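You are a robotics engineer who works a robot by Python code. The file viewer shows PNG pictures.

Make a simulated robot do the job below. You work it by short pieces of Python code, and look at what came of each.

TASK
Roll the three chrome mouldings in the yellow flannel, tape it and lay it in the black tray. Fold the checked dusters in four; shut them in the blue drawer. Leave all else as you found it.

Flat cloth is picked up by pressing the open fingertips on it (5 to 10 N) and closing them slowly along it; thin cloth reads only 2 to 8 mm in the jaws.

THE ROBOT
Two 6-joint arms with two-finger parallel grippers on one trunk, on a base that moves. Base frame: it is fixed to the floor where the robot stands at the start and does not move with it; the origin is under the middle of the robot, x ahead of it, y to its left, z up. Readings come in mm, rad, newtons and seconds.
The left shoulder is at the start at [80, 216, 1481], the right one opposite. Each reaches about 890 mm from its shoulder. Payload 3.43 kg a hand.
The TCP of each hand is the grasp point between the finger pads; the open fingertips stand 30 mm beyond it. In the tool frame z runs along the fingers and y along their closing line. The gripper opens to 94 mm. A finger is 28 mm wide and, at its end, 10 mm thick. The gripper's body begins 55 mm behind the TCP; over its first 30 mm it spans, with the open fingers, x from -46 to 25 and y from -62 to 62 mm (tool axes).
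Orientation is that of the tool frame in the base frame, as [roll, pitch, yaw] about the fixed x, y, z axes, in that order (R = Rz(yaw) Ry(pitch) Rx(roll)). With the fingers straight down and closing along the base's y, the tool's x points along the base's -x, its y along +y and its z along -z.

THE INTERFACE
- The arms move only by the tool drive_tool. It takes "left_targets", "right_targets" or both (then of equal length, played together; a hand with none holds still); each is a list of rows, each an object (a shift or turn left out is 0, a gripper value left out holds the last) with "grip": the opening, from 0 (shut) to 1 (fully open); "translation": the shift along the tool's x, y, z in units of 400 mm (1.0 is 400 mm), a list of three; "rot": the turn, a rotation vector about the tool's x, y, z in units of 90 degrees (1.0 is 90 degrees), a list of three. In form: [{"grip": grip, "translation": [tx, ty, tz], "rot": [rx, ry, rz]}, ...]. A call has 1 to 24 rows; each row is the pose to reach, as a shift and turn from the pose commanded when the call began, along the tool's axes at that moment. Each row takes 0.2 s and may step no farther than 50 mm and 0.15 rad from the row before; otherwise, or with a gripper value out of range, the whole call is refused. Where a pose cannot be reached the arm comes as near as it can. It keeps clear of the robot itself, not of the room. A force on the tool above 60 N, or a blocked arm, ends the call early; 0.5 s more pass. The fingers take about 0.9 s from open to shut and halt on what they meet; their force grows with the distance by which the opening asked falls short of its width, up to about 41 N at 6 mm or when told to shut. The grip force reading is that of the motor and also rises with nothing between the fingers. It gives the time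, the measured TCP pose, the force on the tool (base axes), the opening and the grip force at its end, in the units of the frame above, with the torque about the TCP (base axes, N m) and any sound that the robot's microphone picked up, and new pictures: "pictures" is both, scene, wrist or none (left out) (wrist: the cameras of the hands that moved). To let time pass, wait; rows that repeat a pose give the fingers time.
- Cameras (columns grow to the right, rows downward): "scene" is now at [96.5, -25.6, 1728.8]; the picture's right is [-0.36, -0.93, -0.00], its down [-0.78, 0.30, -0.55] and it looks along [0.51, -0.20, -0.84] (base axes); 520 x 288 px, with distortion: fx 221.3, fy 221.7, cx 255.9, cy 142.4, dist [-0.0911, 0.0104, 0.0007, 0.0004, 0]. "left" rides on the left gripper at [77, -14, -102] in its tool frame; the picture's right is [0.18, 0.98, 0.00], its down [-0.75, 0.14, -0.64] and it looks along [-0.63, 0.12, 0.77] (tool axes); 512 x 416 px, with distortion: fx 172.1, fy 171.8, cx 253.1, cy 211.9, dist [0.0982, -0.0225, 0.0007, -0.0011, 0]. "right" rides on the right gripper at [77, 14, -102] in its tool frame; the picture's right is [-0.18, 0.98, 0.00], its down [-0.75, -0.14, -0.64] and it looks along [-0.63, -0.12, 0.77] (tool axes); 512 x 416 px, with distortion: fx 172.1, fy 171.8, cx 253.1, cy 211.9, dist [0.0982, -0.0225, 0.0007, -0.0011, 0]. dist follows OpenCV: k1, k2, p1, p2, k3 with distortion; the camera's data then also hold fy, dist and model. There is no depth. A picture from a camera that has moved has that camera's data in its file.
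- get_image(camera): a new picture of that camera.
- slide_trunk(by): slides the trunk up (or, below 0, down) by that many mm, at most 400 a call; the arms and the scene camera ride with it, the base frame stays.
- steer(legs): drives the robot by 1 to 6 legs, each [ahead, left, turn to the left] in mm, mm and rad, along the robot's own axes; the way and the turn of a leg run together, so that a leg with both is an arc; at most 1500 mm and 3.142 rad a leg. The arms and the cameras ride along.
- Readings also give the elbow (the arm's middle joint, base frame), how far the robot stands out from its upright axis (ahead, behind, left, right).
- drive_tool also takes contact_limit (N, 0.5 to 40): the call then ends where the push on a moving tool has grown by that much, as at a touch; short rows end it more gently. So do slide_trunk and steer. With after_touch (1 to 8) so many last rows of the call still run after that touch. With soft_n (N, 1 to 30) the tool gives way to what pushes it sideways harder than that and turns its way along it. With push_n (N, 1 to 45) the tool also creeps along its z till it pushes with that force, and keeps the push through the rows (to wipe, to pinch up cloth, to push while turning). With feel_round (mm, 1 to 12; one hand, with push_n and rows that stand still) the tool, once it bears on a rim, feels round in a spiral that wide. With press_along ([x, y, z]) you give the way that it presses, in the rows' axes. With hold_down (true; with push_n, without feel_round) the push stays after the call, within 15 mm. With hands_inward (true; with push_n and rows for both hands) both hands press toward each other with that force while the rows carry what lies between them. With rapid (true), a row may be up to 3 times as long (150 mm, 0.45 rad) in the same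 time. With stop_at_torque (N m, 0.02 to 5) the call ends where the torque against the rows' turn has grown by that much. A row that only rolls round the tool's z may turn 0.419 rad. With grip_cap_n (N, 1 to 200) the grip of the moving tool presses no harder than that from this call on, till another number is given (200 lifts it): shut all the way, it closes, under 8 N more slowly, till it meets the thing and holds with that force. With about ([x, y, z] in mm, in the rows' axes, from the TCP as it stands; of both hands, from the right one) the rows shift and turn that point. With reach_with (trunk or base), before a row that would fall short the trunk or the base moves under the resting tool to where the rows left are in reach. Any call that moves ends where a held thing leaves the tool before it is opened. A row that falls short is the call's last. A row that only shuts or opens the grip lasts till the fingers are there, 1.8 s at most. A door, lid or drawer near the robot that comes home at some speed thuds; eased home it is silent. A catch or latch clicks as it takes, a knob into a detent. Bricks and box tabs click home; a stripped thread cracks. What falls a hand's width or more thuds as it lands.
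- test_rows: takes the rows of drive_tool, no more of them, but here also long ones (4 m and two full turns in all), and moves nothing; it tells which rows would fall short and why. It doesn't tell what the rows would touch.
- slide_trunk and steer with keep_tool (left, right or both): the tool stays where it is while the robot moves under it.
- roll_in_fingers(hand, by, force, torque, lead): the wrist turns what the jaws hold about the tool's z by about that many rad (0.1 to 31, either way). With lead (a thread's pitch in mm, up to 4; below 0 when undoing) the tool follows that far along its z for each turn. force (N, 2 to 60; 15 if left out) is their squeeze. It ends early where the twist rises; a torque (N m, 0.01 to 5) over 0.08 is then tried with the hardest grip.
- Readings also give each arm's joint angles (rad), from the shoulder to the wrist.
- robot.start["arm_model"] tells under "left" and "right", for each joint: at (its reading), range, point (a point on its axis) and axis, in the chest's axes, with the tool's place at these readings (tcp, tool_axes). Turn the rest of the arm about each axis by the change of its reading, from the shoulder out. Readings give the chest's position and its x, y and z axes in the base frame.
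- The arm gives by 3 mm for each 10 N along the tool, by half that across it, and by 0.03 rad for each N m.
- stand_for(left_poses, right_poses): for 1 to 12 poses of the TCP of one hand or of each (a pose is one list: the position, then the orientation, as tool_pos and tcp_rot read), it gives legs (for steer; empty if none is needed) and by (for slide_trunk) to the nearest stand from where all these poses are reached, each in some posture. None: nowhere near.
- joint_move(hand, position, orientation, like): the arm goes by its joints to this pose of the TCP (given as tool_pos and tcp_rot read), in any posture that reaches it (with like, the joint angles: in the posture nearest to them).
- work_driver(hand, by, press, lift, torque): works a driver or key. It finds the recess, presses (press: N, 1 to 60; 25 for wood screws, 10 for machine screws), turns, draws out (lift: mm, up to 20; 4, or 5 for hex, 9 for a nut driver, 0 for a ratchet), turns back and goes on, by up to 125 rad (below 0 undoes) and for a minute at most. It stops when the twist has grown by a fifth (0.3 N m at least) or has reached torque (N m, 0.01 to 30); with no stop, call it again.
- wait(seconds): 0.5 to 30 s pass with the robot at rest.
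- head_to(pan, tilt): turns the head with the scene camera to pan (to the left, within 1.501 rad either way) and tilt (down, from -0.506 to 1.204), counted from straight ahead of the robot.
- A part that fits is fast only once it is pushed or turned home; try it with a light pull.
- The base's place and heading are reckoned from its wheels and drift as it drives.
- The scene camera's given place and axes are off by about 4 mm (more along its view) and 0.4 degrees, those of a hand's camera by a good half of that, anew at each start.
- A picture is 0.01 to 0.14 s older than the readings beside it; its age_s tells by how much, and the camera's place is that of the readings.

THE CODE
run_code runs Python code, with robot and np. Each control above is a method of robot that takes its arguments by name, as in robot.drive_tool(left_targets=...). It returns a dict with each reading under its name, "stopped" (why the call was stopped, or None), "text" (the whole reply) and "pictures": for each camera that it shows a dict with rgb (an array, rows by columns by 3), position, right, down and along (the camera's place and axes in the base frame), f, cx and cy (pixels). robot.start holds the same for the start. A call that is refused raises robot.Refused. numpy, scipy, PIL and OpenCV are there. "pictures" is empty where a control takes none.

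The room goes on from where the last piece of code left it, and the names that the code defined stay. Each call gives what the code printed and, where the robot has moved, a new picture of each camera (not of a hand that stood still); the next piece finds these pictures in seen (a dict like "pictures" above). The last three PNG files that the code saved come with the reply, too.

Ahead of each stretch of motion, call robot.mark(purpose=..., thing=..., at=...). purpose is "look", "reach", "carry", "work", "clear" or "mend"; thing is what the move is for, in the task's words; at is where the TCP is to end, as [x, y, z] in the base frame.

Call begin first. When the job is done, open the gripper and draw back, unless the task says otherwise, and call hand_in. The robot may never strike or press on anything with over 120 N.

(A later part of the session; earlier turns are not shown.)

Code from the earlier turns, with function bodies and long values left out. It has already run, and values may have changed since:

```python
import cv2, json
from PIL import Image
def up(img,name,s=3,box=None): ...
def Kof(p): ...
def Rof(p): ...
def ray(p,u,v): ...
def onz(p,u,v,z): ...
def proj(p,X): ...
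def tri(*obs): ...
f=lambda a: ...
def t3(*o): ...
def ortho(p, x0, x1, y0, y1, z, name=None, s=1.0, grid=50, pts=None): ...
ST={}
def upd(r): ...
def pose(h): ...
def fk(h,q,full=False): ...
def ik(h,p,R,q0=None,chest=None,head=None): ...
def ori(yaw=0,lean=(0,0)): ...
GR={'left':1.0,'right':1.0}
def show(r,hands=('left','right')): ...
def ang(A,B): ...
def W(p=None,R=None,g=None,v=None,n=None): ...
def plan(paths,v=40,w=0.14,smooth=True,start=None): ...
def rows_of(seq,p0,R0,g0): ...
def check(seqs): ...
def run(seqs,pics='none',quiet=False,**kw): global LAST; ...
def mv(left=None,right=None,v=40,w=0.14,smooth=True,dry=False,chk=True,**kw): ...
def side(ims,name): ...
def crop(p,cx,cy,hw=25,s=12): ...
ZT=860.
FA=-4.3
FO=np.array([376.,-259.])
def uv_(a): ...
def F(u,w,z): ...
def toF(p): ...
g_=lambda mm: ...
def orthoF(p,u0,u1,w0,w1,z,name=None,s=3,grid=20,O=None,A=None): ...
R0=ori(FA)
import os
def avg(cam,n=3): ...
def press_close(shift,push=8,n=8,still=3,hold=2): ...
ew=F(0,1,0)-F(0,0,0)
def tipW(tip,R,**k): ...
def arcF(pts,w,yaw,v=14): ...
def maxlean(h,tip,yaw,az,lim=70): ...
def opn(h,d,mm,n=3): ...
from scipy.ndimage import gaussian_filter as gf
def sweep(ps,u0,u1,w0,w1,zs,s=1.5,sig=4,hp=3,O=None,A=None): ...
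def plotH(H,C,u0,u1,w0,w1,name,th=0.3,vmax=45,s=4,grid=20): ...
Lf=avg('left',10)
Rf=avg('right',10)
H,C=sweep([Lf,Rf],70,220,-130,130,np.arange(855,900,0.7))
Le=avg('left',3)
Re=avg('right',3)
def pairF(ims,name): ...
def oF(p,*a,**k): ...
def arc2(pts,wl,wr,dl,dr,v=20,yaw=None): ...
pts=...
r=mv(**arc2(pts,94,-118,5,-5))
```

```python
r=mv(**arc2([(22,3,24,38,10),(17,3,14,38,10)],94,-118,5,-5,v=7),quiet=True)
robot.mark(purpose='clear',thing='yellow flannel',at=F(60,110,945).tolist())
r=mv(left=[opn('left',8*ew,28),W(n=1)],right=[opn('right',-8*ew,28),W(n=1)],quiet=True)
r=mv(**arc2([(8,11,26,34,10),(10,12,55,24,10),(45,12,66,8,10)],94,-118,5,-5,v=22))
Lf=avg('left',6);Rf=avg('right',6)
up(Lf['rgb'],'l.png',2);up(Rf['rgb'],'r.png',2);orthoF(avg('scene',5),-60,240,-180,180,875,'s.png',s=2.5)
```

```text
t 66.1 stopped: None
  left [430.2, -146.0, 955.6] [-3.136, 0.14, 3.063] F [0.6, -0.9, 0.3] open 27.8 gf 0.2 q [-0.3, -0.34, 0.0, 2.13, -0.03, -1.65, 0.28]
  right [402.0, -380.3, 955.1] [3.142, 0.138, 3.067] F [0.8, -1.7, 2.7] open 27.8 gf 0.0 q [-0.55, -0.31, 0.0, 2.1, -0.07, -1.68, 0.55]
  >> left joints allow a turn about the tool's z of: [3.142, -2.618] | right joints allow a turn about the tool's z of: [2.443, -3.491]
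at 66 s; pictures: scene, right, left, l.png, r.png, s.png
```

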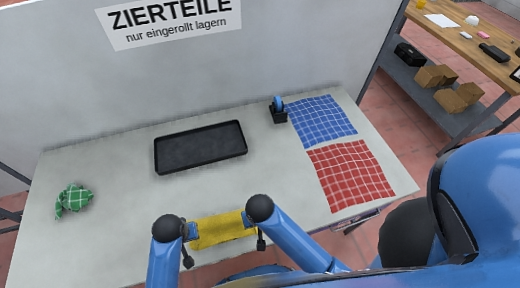

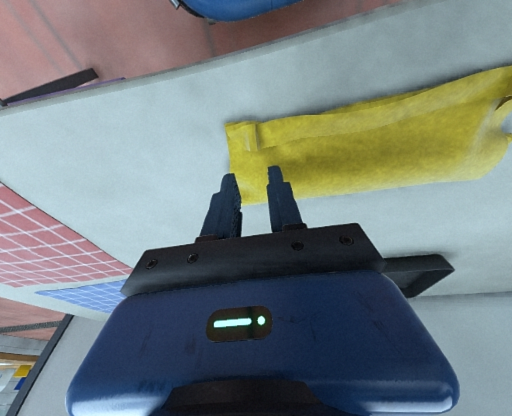

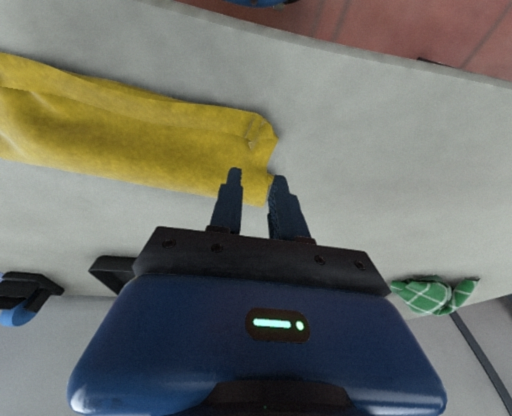

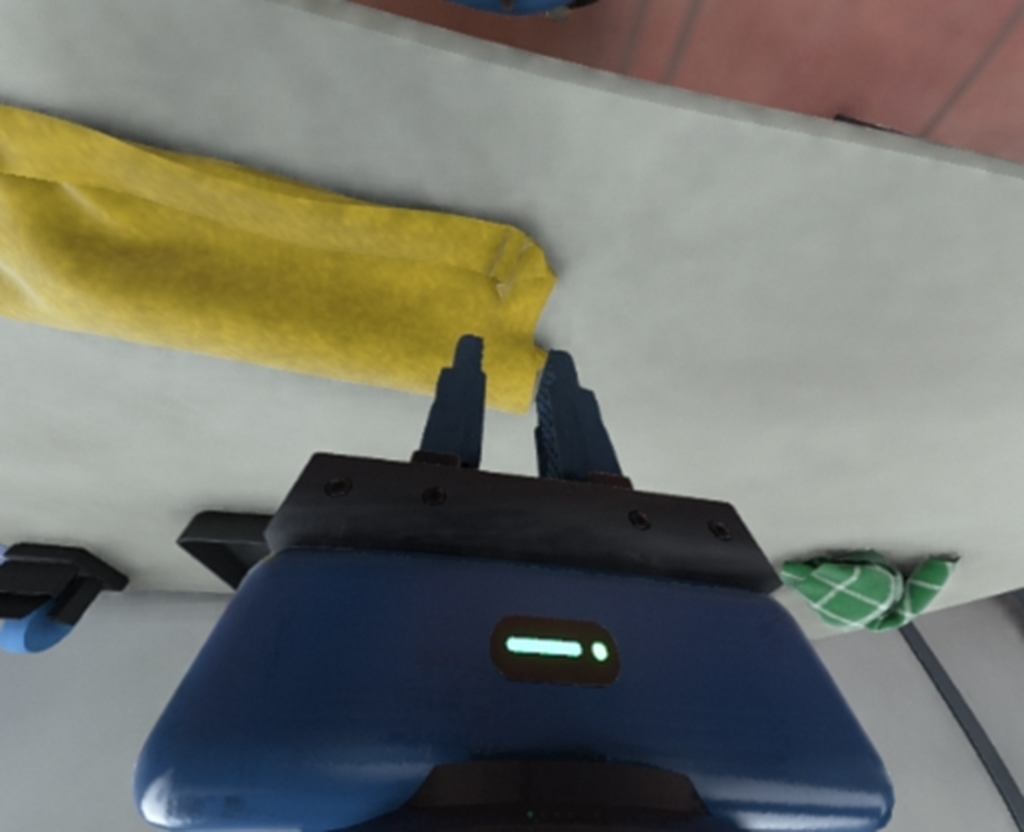

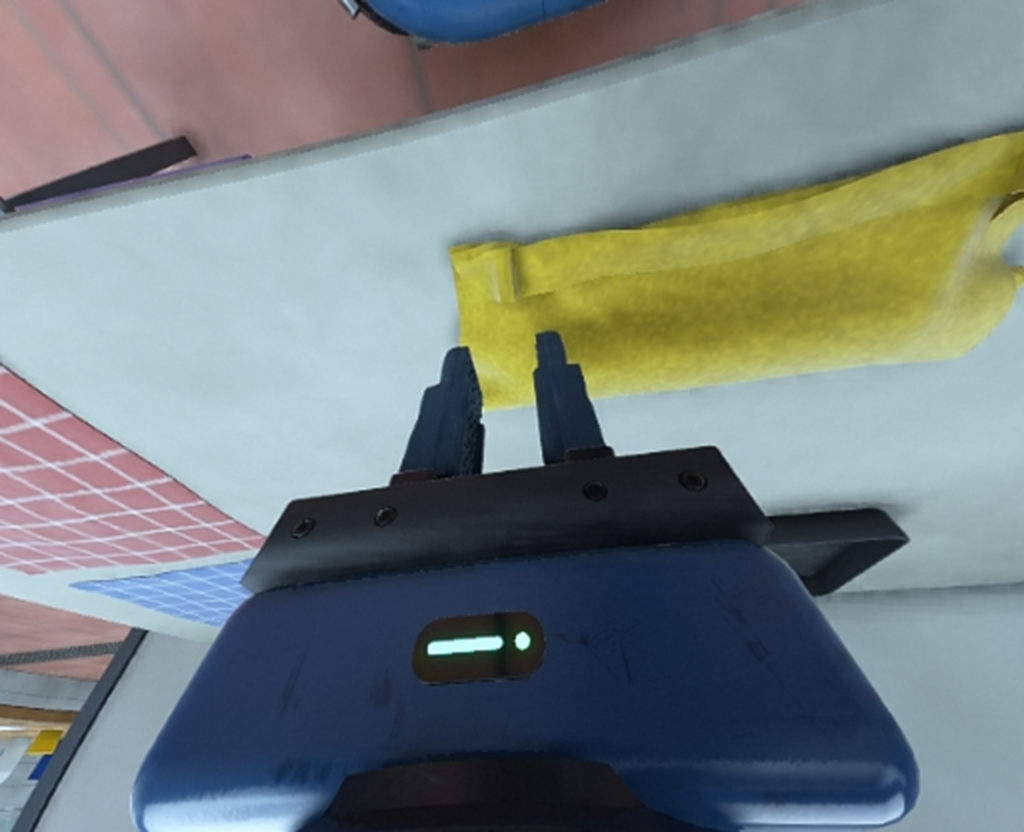

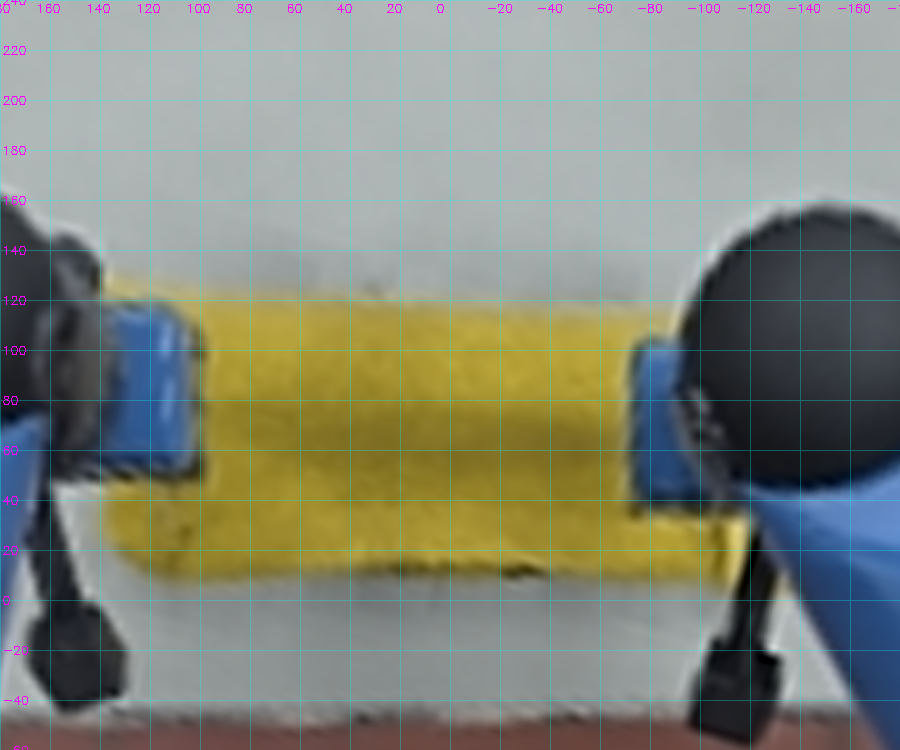

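```python
Lf=avg('left',10);Rf=avg('right',10)
H,C=sweep([Lf,Rf],0,150,-130,130,np.arange(850,905,0.8),sig=3.5)
plotH(H+4.5,C,0,150,-130,130,'o.png',vmax=40,th=0.25)
side([oF(Lf,-10,170,-20,170,876,s=3.5),oF(Rf,-10,170,-170,20,876,s=3.5)],'l.png')
```

```text
at 66 s; pictures: o.png, l.png
```

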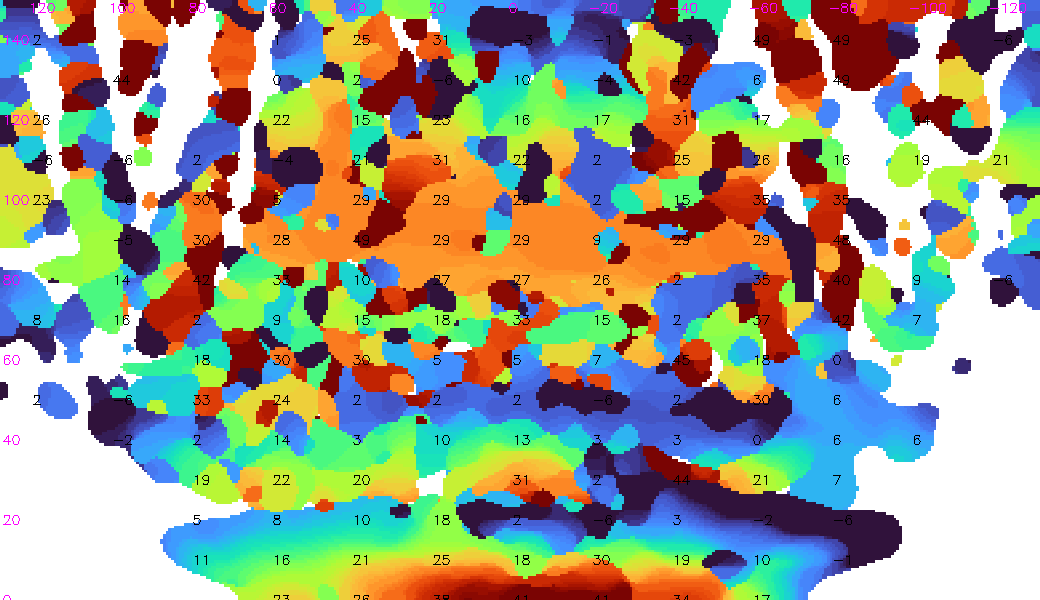

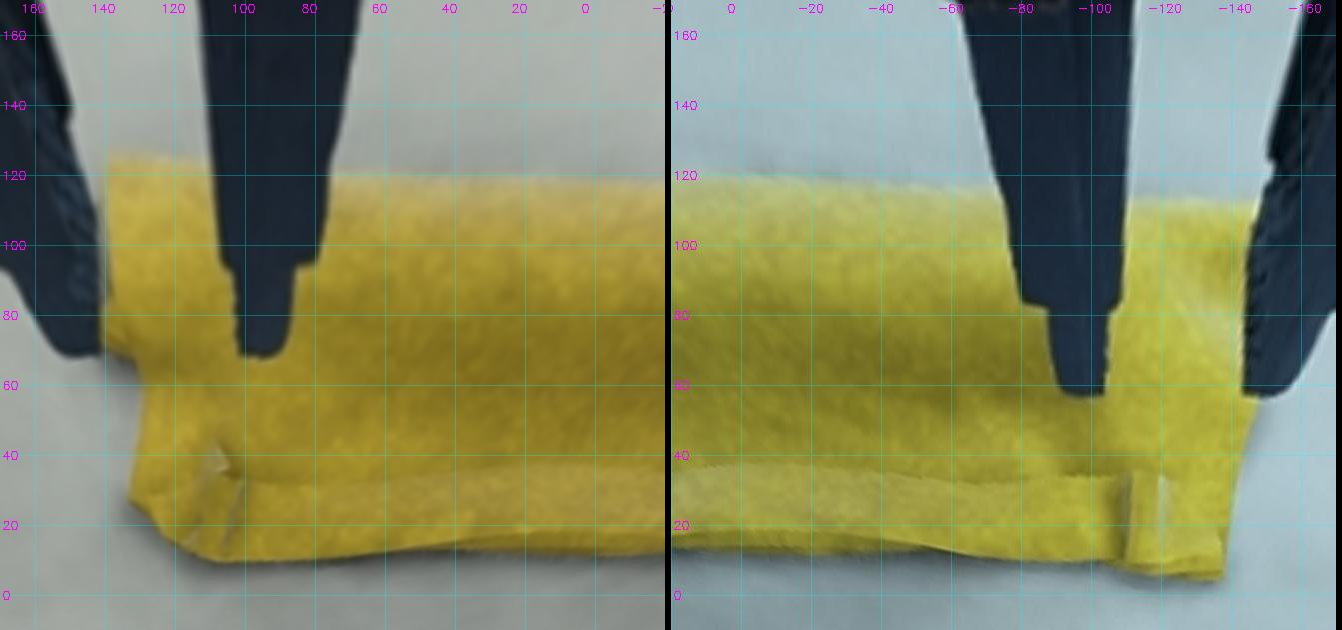

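```python
BA=FA-2.3
RLb=ori(-90+BA,(6,BA));RRb=ori(90+BA,(6,BA))
robot.mark(purpose='reach',thing='flannel roll',at=F(92,70,895).tolist())
r=mv(left=[tipW(F(92,72,ZT+48),RLb,g=g_(76))],right=[tipW(F(86.5,-72,ZT+48),RRb,g=g_(76))])
Lf=avg('left');Rf=avg('right')
side([oF(Lf,-10,170,-20,170,872,s=3.5),oF(Rf,-10,170,-170,20,872,s=3.5)],'o.png')
up(Lf['rgb'],'l.png',2);up(Rf['rgb'],'r.png',2)
```

```text
t 69.0 stopped: None
  left [469.9, -194.1, 937.5] [3.035, -0.005, 1.45] F [-0.3, 1.1, 1.0] open 75.8 gf 0.0 q [-0.4, -0.17, 0.0, 1.93, -0.04, -1.66, -1.23]
  right [454.4, -337.1, 937.7] [-3.039, -0.002, -1.682] F [-1.7, 0.3, 2.1] open 75.8 gf 0.1 q [-0.58, -0.11, 0.0, 1.88, -0.06, -1.68, -0.95]
  >> left joints allow a turn about the tool's z of: [1.745, -4.189] | right joints allow a turn about the tool's z of: [3.84, -1.92]
at 69 s; pictures: scene, right, left, o.png, l.png, r.png
```

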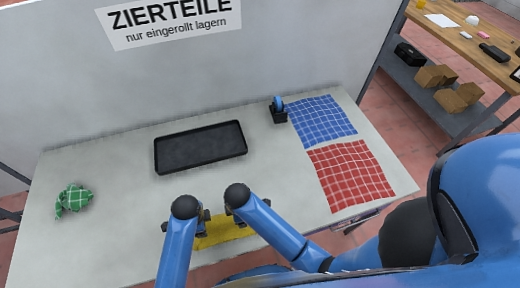

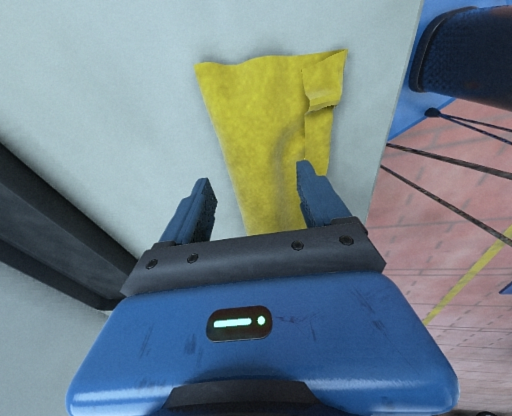

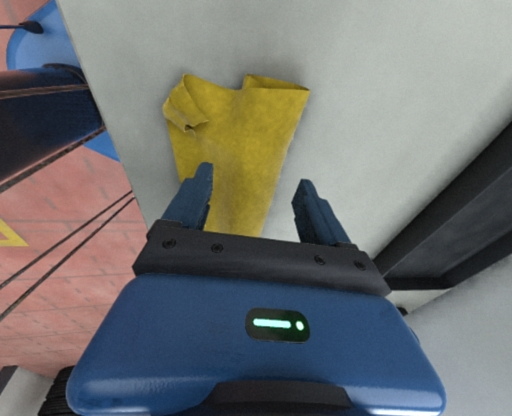

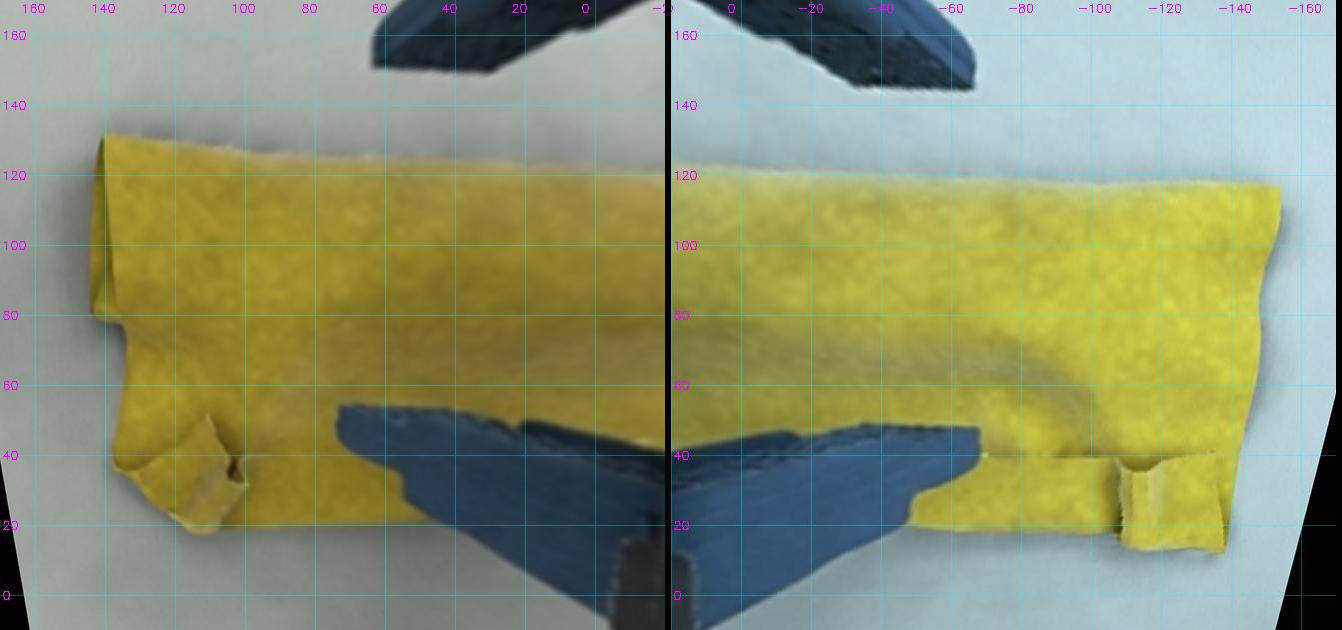

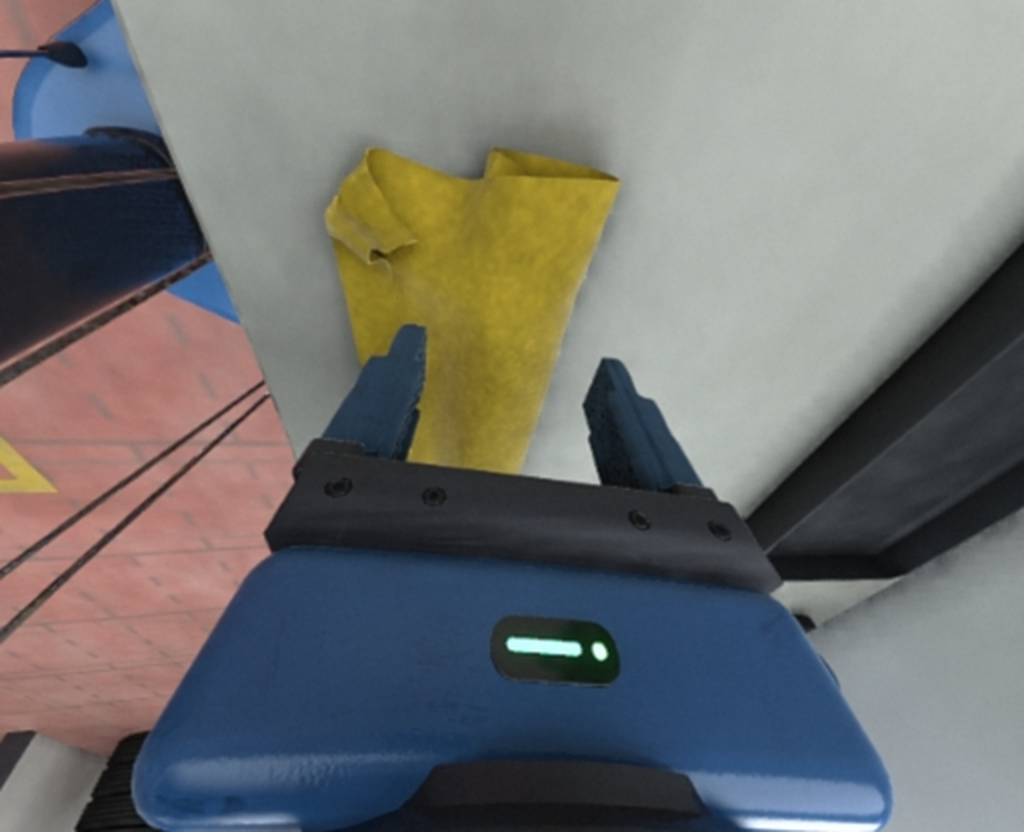

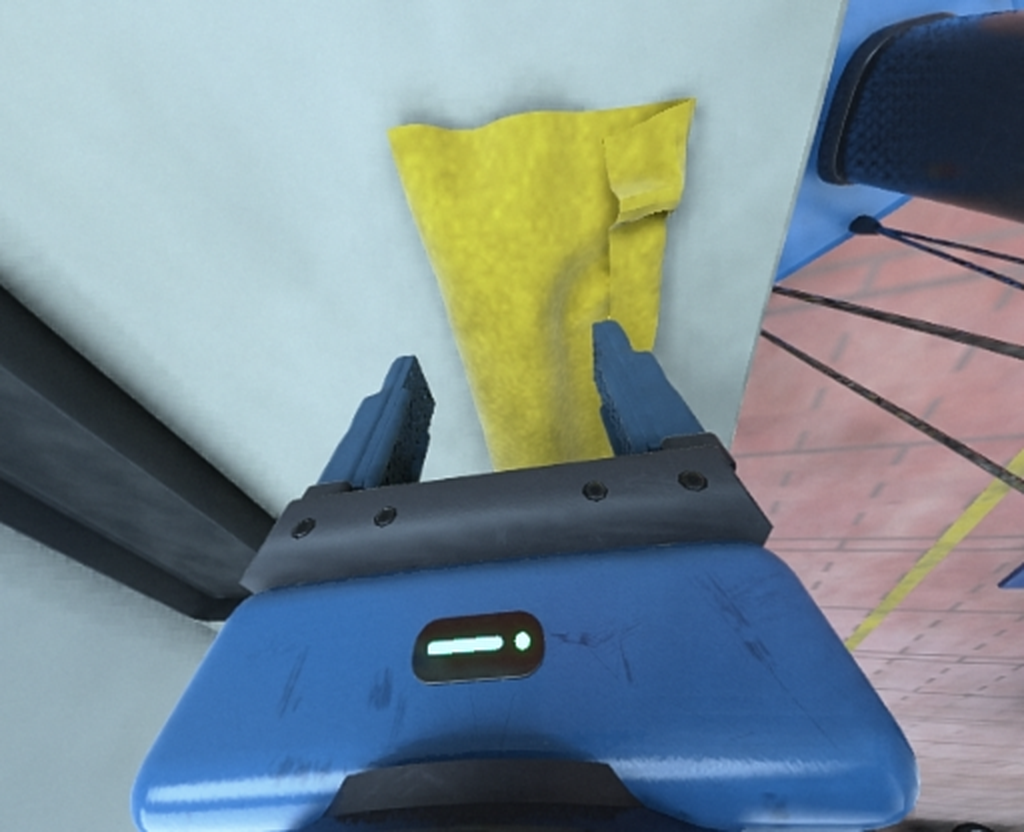

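```python
r=mv(left=[tipW(F(96,70,ZT+9),RLb,v=14)],right=[tipW(F(90,-70,ZT+9),RRb,v=14)],quiet=True)
robot.mark(purpose='work',thing='yellow flannel, draw the tail snug',at=F(62,70,896).tolist())
bu=np.r_[uv_(BA)[0],0];bw=np.r_[uv_(BA)[1],0]
pl,pr=pose('left')[0],pose('right')[0]
r=run(plan({'left':[W(pl,n=3),W(pl-32*bu,g=g_(92),n=8),W(n=1)],'right':[W(pr,n=3),W(pr-32*bu,g=g_(92),n=8),W(n=1)]},smooth=False),push_n=6)
Lf=avg('left');Rf=avg('right')
side([oF(Lf,-50,150,-20,170,870,s=3.5),oF(Rf,-50,150,-170,20,870,s=3.5)],'o.png')
up(Lf['rgb'],'l.png',2);up(Rf['rgb'],'r.png',2)
```

```text
t 72.6 stopped: None
  left [443.4, -192.3, 895.8] [3.049, 0.004, 1.461] F [1.8, -0.1, 7.8] open 91.8 gf 0.1 q [-0.43, -0.23, 0.0, 1.86, -0.03, -1.54, -1.19]
  right [425.3, -332.0, 897.1] [-3.037, 0.002, -1.688] F [0.6, -0.2, 6.3] open 91.5 gf 0.1 q [-0.64, -0.17, 0.0, 1.81, -0.07, -1.56, -0.87]
  >> left joints allow a turn about the tool's z of: [1.745, -4.189] | right joints allow a turn about the tool's z of: [3.84, -2.094]
at 73 s; pictures: scene, right, left, o.png, l.png, r.png
```

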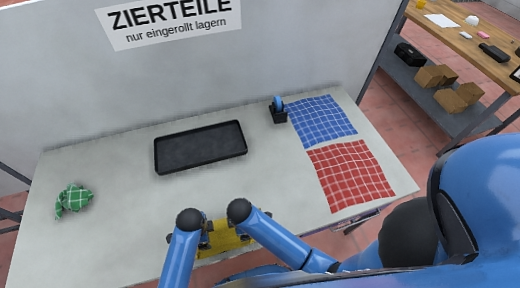

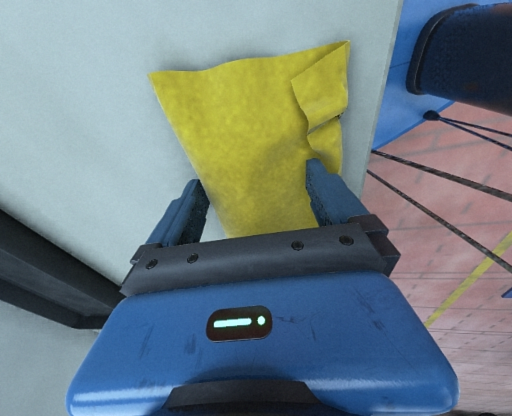

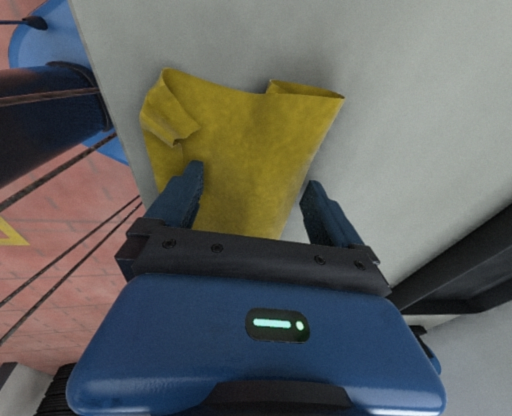

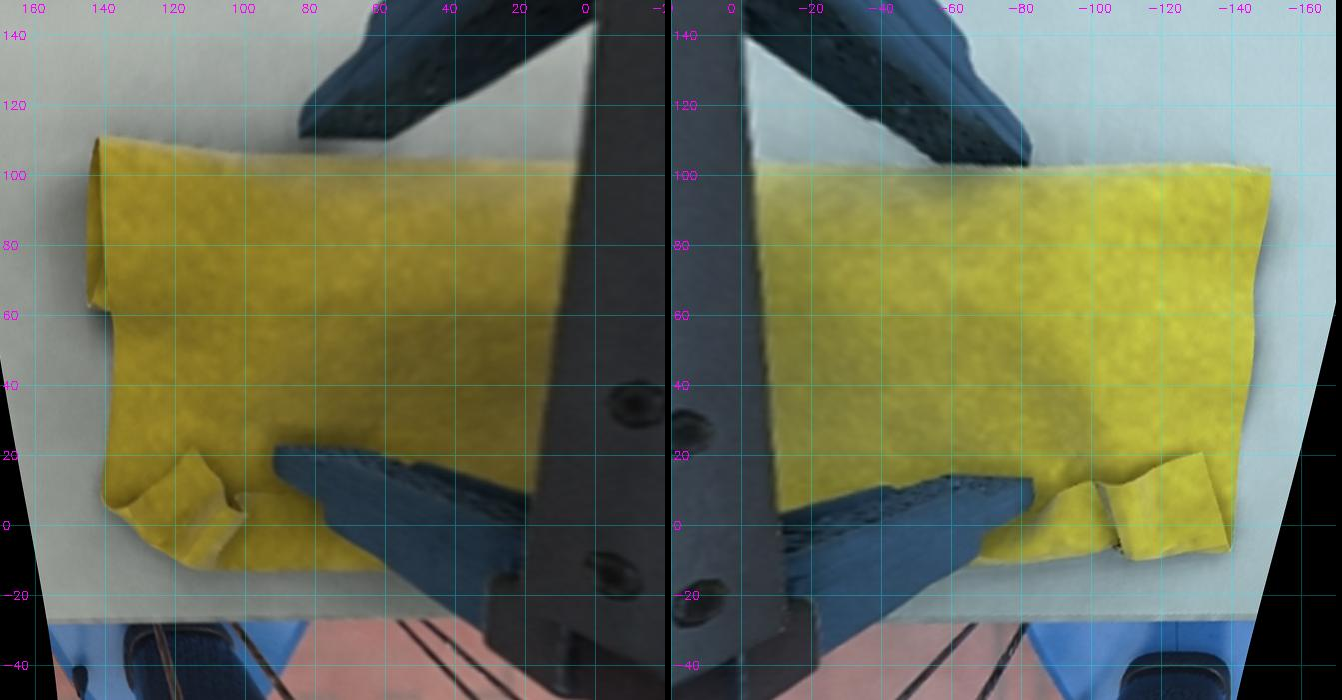

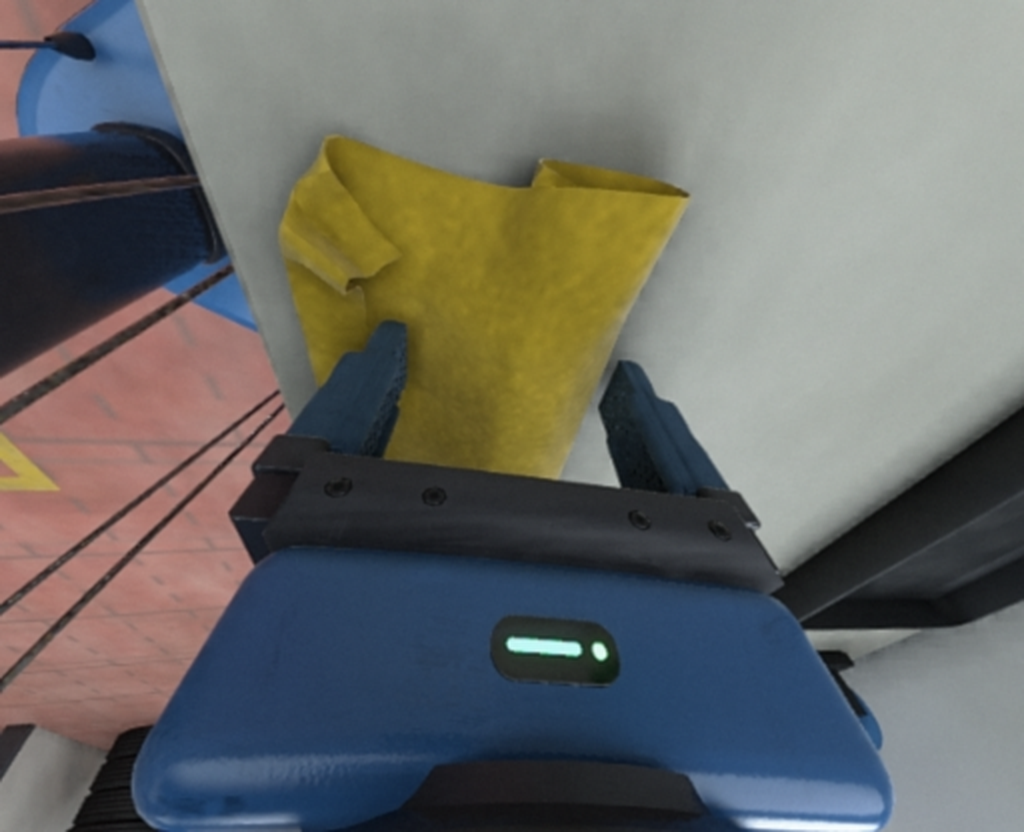

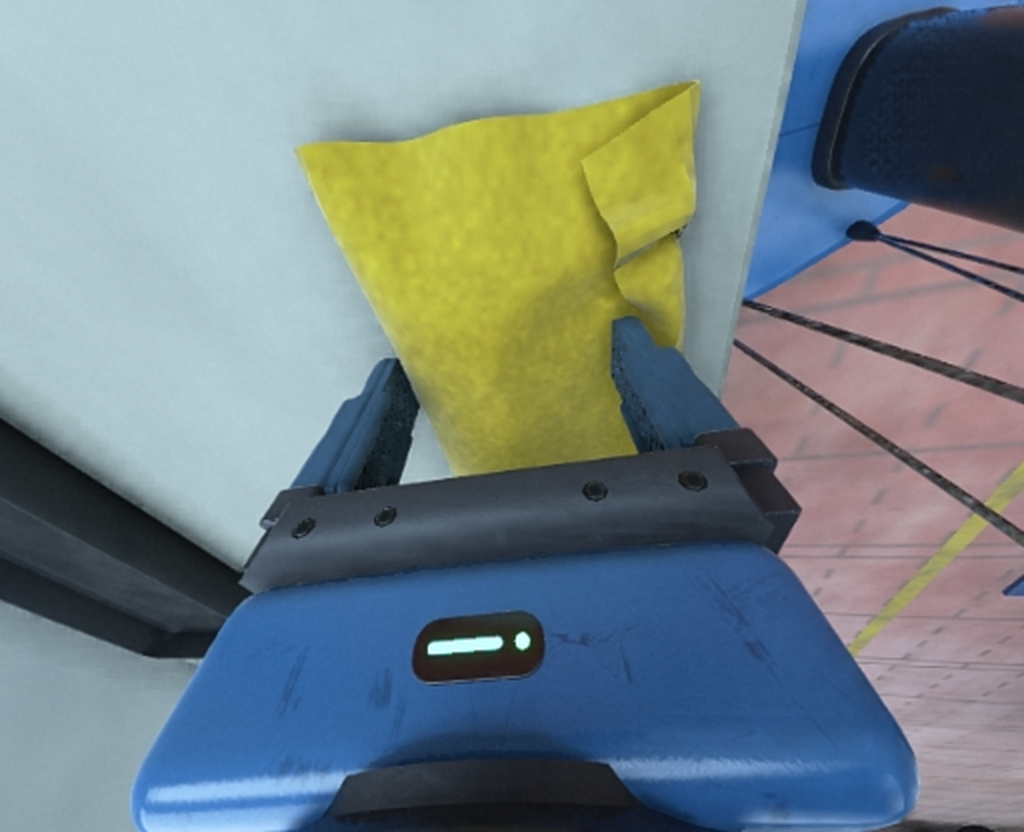

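```python
BA=FA-1.7
bu=np.r_[uv_(BA)[0],0];bw=np.r_[uv_(BA)[1],0]
RLv=ori(-90+BA);RRv=ori(90+BA)
robot.mark(purpose='reach',thing='flannel roll',at=F(80,68,894).tolist())
pl,pr=pose('left')[0],pose('right')[0]
r=mv(left=[W(pl+[0,0,7],n=1),tipW(F(81,66,ZT+9),RLv,g=g_(72),n=3),tipW(F(81,66,ZT+3.5),RLv,n=2),W(g=0,n=6),W(n=1)],
     right=[W(pr+[0,0,7],n=1),tipW(F(76,-68,ZT+9),RRv,g=g_(72),n=3),tipW(F(76,-68,ZT+3.5),RRv,n=2),W(g=0,n=6),W(n=1)],grip_cap_n=16,smooth=False)
Lf=avg('left');Rf=avg('right')
up(Lf['rgb'],'l.png',2);up(Rf['rgb'],'r.png',2)
```

```text
t 82.2 stopped: None
  left [460.8, -198.8, 891.4] [3.135, 0.0, 1.464] F [0.3, 0.6, 2.4] open 39.0 gf 14.0 q [-0.4, -0.13, 0.0, 1.76, -0.0, -1.62, -1.21]
  right [447.1, -332.1, 893.2] [-3.136, -0.007, -1.67] F [-1.8, 0.0, 6.9] open 37.8 gf 13.8 q [-0.57, -0.07, 0.0, 1.7, -0.01, -1.63, -0.96]
  >> left joints allow a turn about the tool's z of: [1.745, -4.189] | right joints allow a turn about the tool's z of: [3.84, -1.92]
at 82 s; pictures: scene, right, left, l.png, r.png
```

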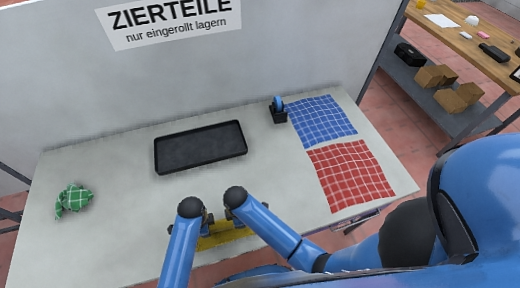

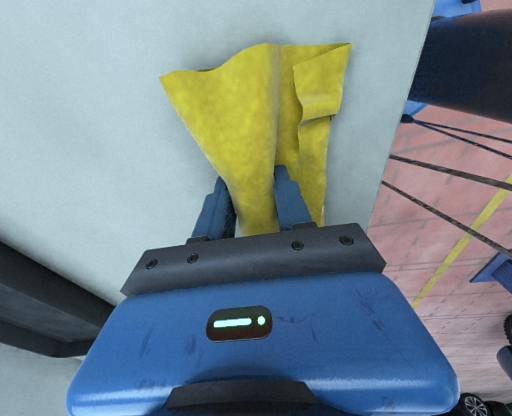

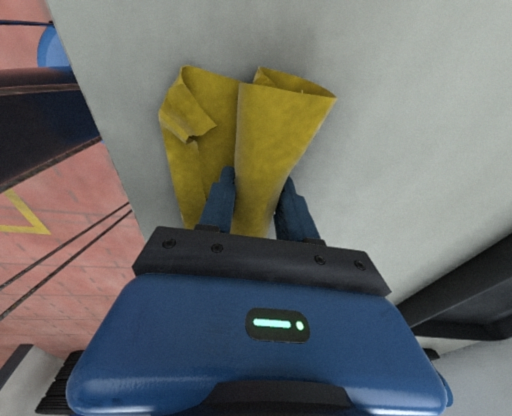

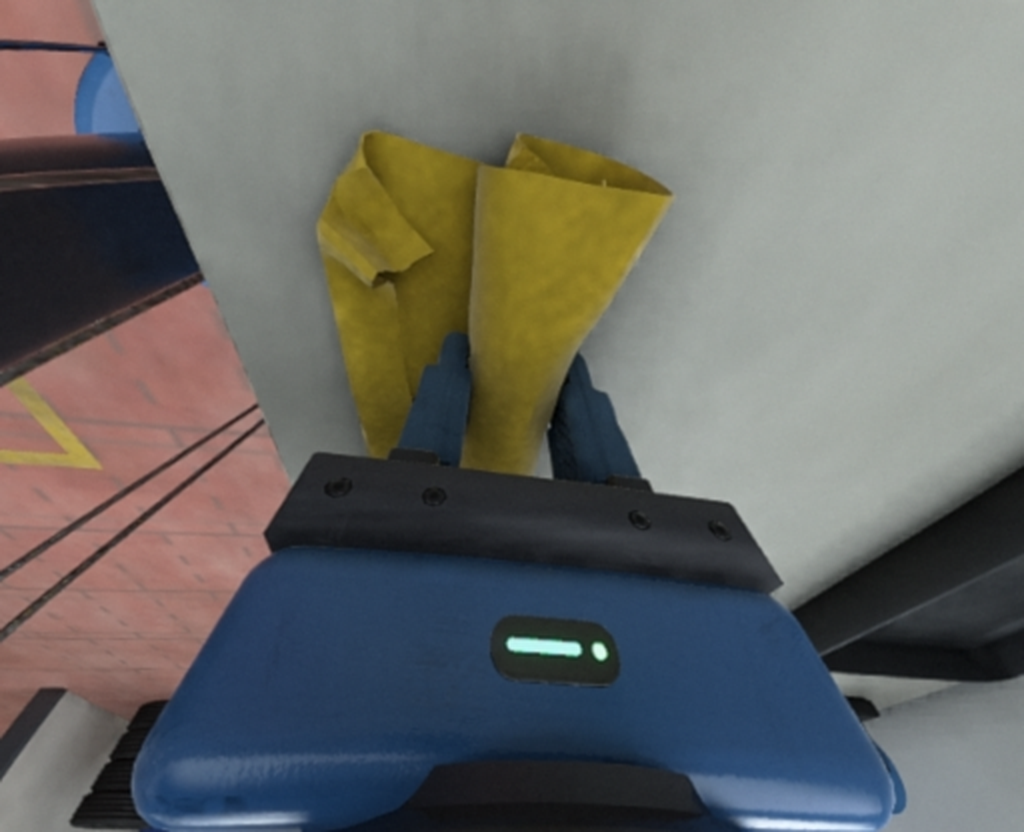

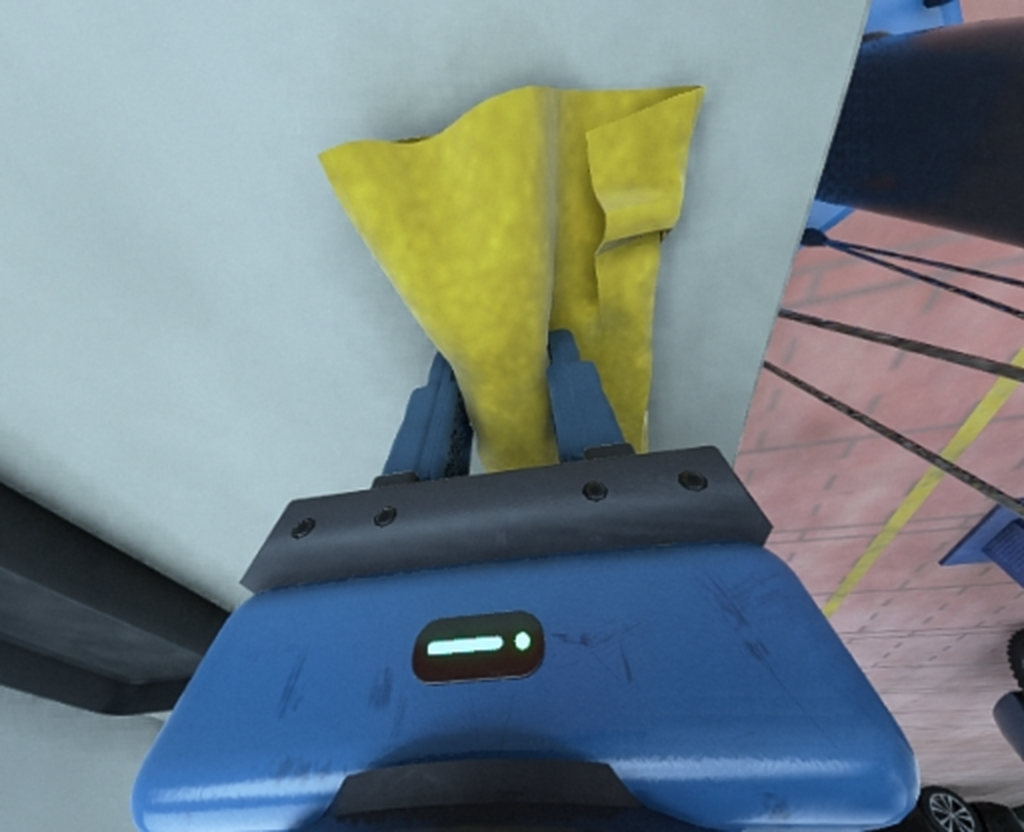

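```python
robot.mark(purpose='work',thing='flannel roll, wind the tail under it',at=F(170,66,995).tolist())
PL0,PR0=pose('left')[0],pose('right')[0];PL0[2]=PR0[2]=892.5
def both(lst,**k): return mv(left=[W(PL0+a*bu+[0,0,b],v=v) for a,b,v in lst],right=[W(PR0+a*bu+[0,0,b],v=v) for a,b,v in lst],**k)
r=both([(2,14,7),(25,55,18),(80,100,22),(100,106,14)])
Lf=avg('left');Rf=avg('right')
up(Lf['rgb'],'l.png',2);up(Rf['rgb'],'r.png',2);up(avg('scene')['rgb'],'s.png',7,(150,140,310,280))
```

```text
t 85.6 stopped: None
  left [560.5, -209.8, 998.7] [3.133, -0.002, 1.463] F [-0.4, -1.3, -1.9] open 38.7 gf 13.5 q [-0.32, 0.15, 0.0, 1.77, -0.0, -1.92, -1.3]
  right [547.1, -343.9, 997.5] [-3.133, -0.002, -1.676] F [-1.3, 0.1, 1.8] open 37.4 gf 16.0 q [-0.43, 0.18, 0.0, 1.73, -0.01, -1.91, -1.1]
  >> left joints allow a turn about the tool's z of: [1.571, -4.189] | right joints allow a turn about the tool's z of: [4.014, -1.745]
at 86 s; pictures: scene, right, left, l.png, r.png, s.png
```

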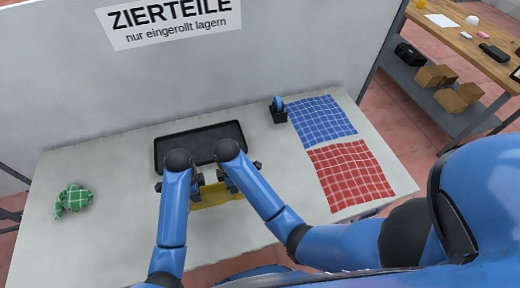

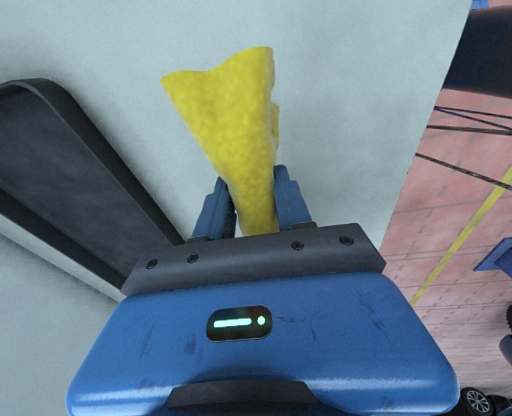

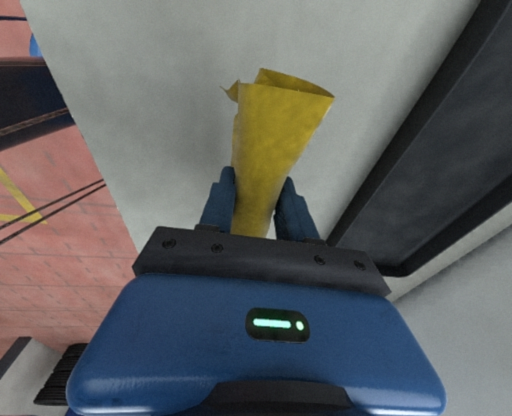

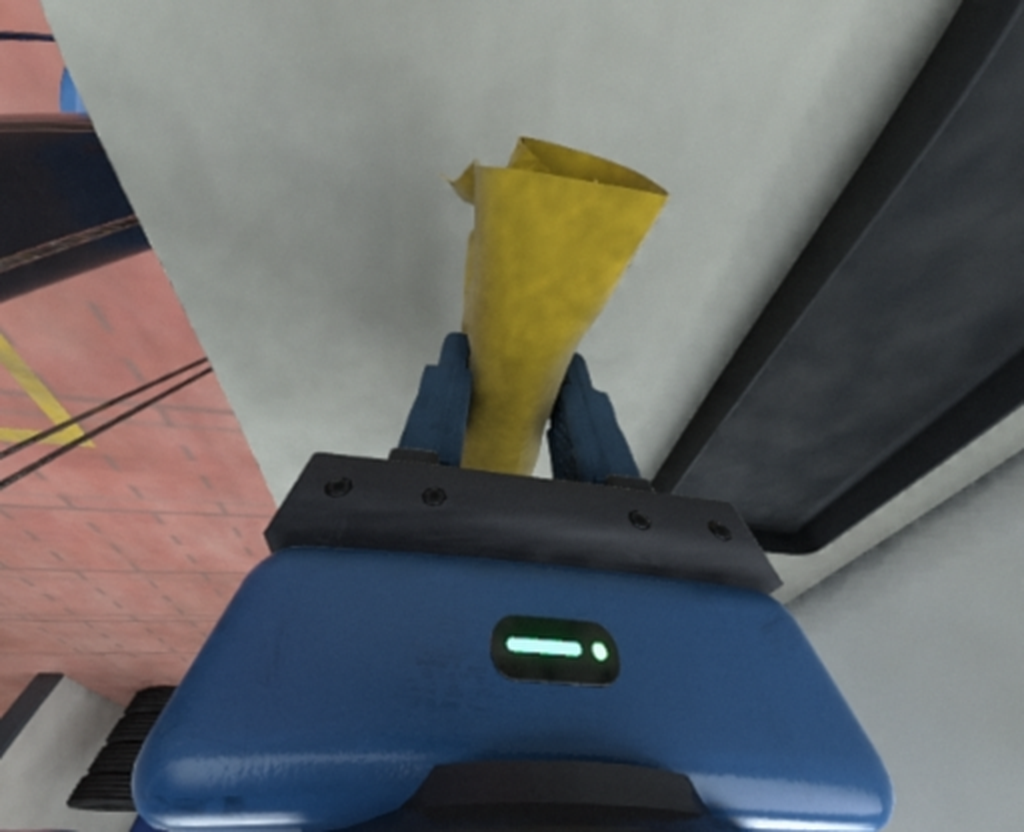

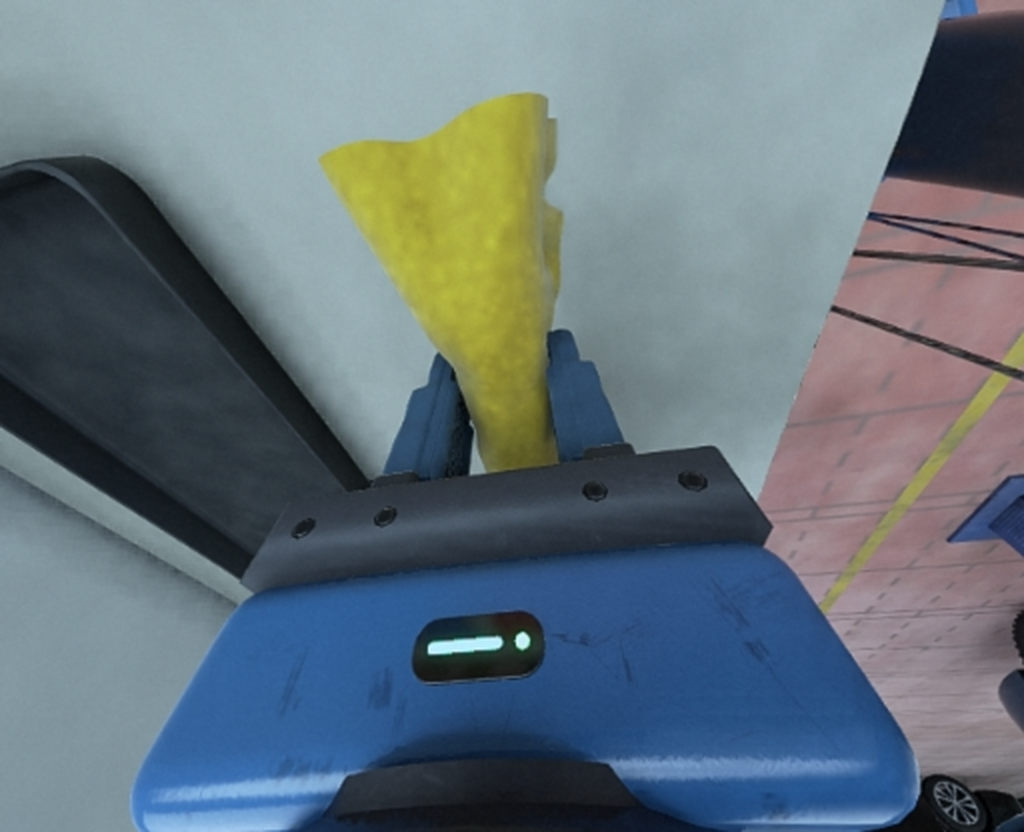

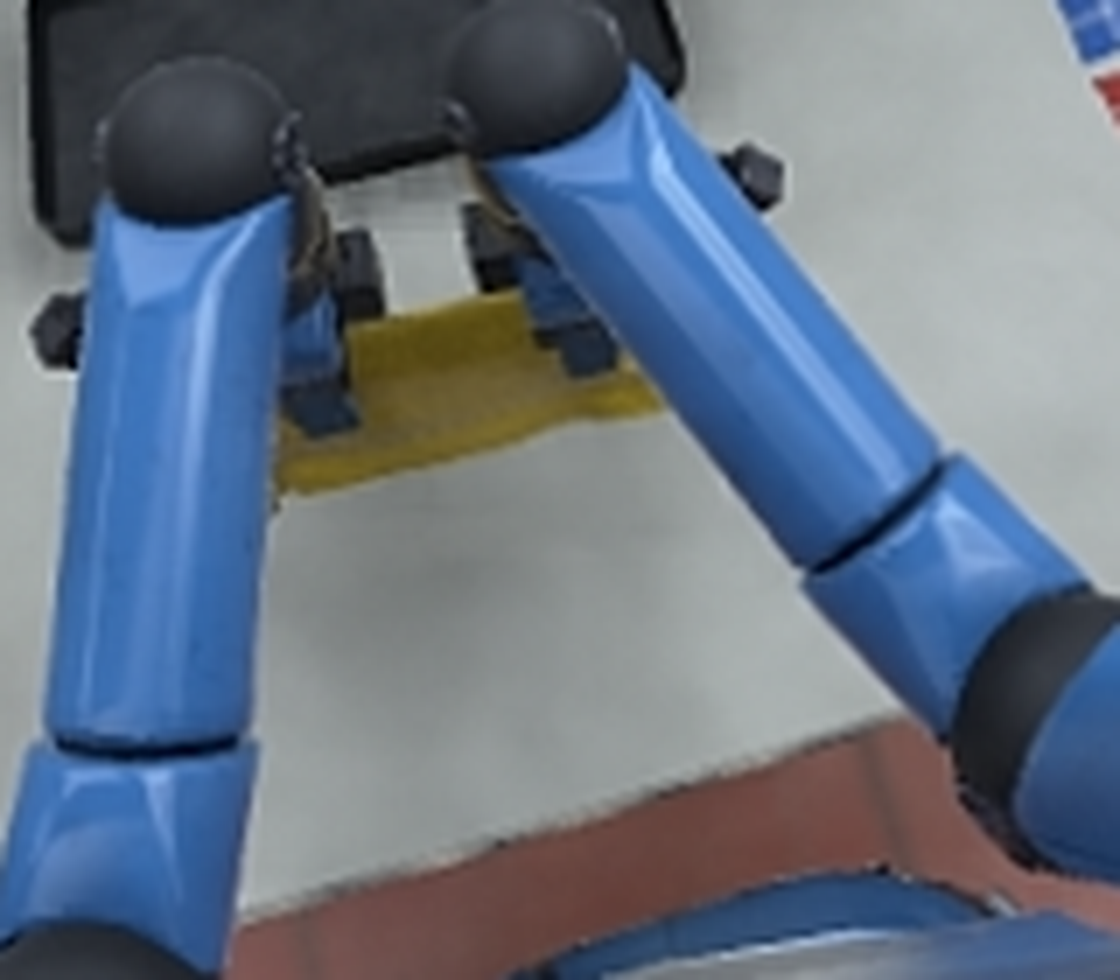

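```python
print(ST['time'], toF(pose('left')[0]), toF(pose('right')[0]), GR)
Sg=avg('scene',10)
def vertF(p,uplane,w0,w1,z0,z1,s=4,grid=20):
    ws=w1-(np.arange(int((w1-w0)*s))+.5)/s;zs=z1-(np.arange(int((z1-z0)*s))+.5)/s
    Z,Wd=np.meshgrid(zs,ws,indexing='ij');eu_,ew_=uv_(FA)
    X=np.c_[FO+uplane*eu_+Wd.ravel()[:,None]*ew_,Z.ravel()]
    uv=proj(p,X).astype(np.float32)
    im=cv2.remap(p['rgb'],uv[:,0].reshape(Z.shape),uv[:,1].reshape(Z.shape),cv2.INTER_CUBIC)
    for z in range(int(np.ceil(z0/grid))*grid,int(z1),grid): cv2.line(im,(0,int((z1-z)*s)),(15,int((z1-z)*s)),(255,0,255),1);cv2.putText(im,str(z),(18,int((z1-z)*s)+4),0,.45,(255,0,255),1)
    for w in range(int(np.ceil(w0/grid))*grid,int(w1),grid): cv2.putText(im,str(w),(int((w1-w)*s)-12,12),0,.45,(255,0,255),1)
    return im
Image.fromarray(vertF(Sg,158,-170,170,840,1040)).save('o.png')
up(Sg['rgb'],'s.png',12,(175,170,260,225))
```

```text
85.6 [180.3  62.9 998.7] [177.  -71.8 997.5] {'left': 0.0, 'right': 0.0}
at 87 s; pictures: o.png, s.png
```

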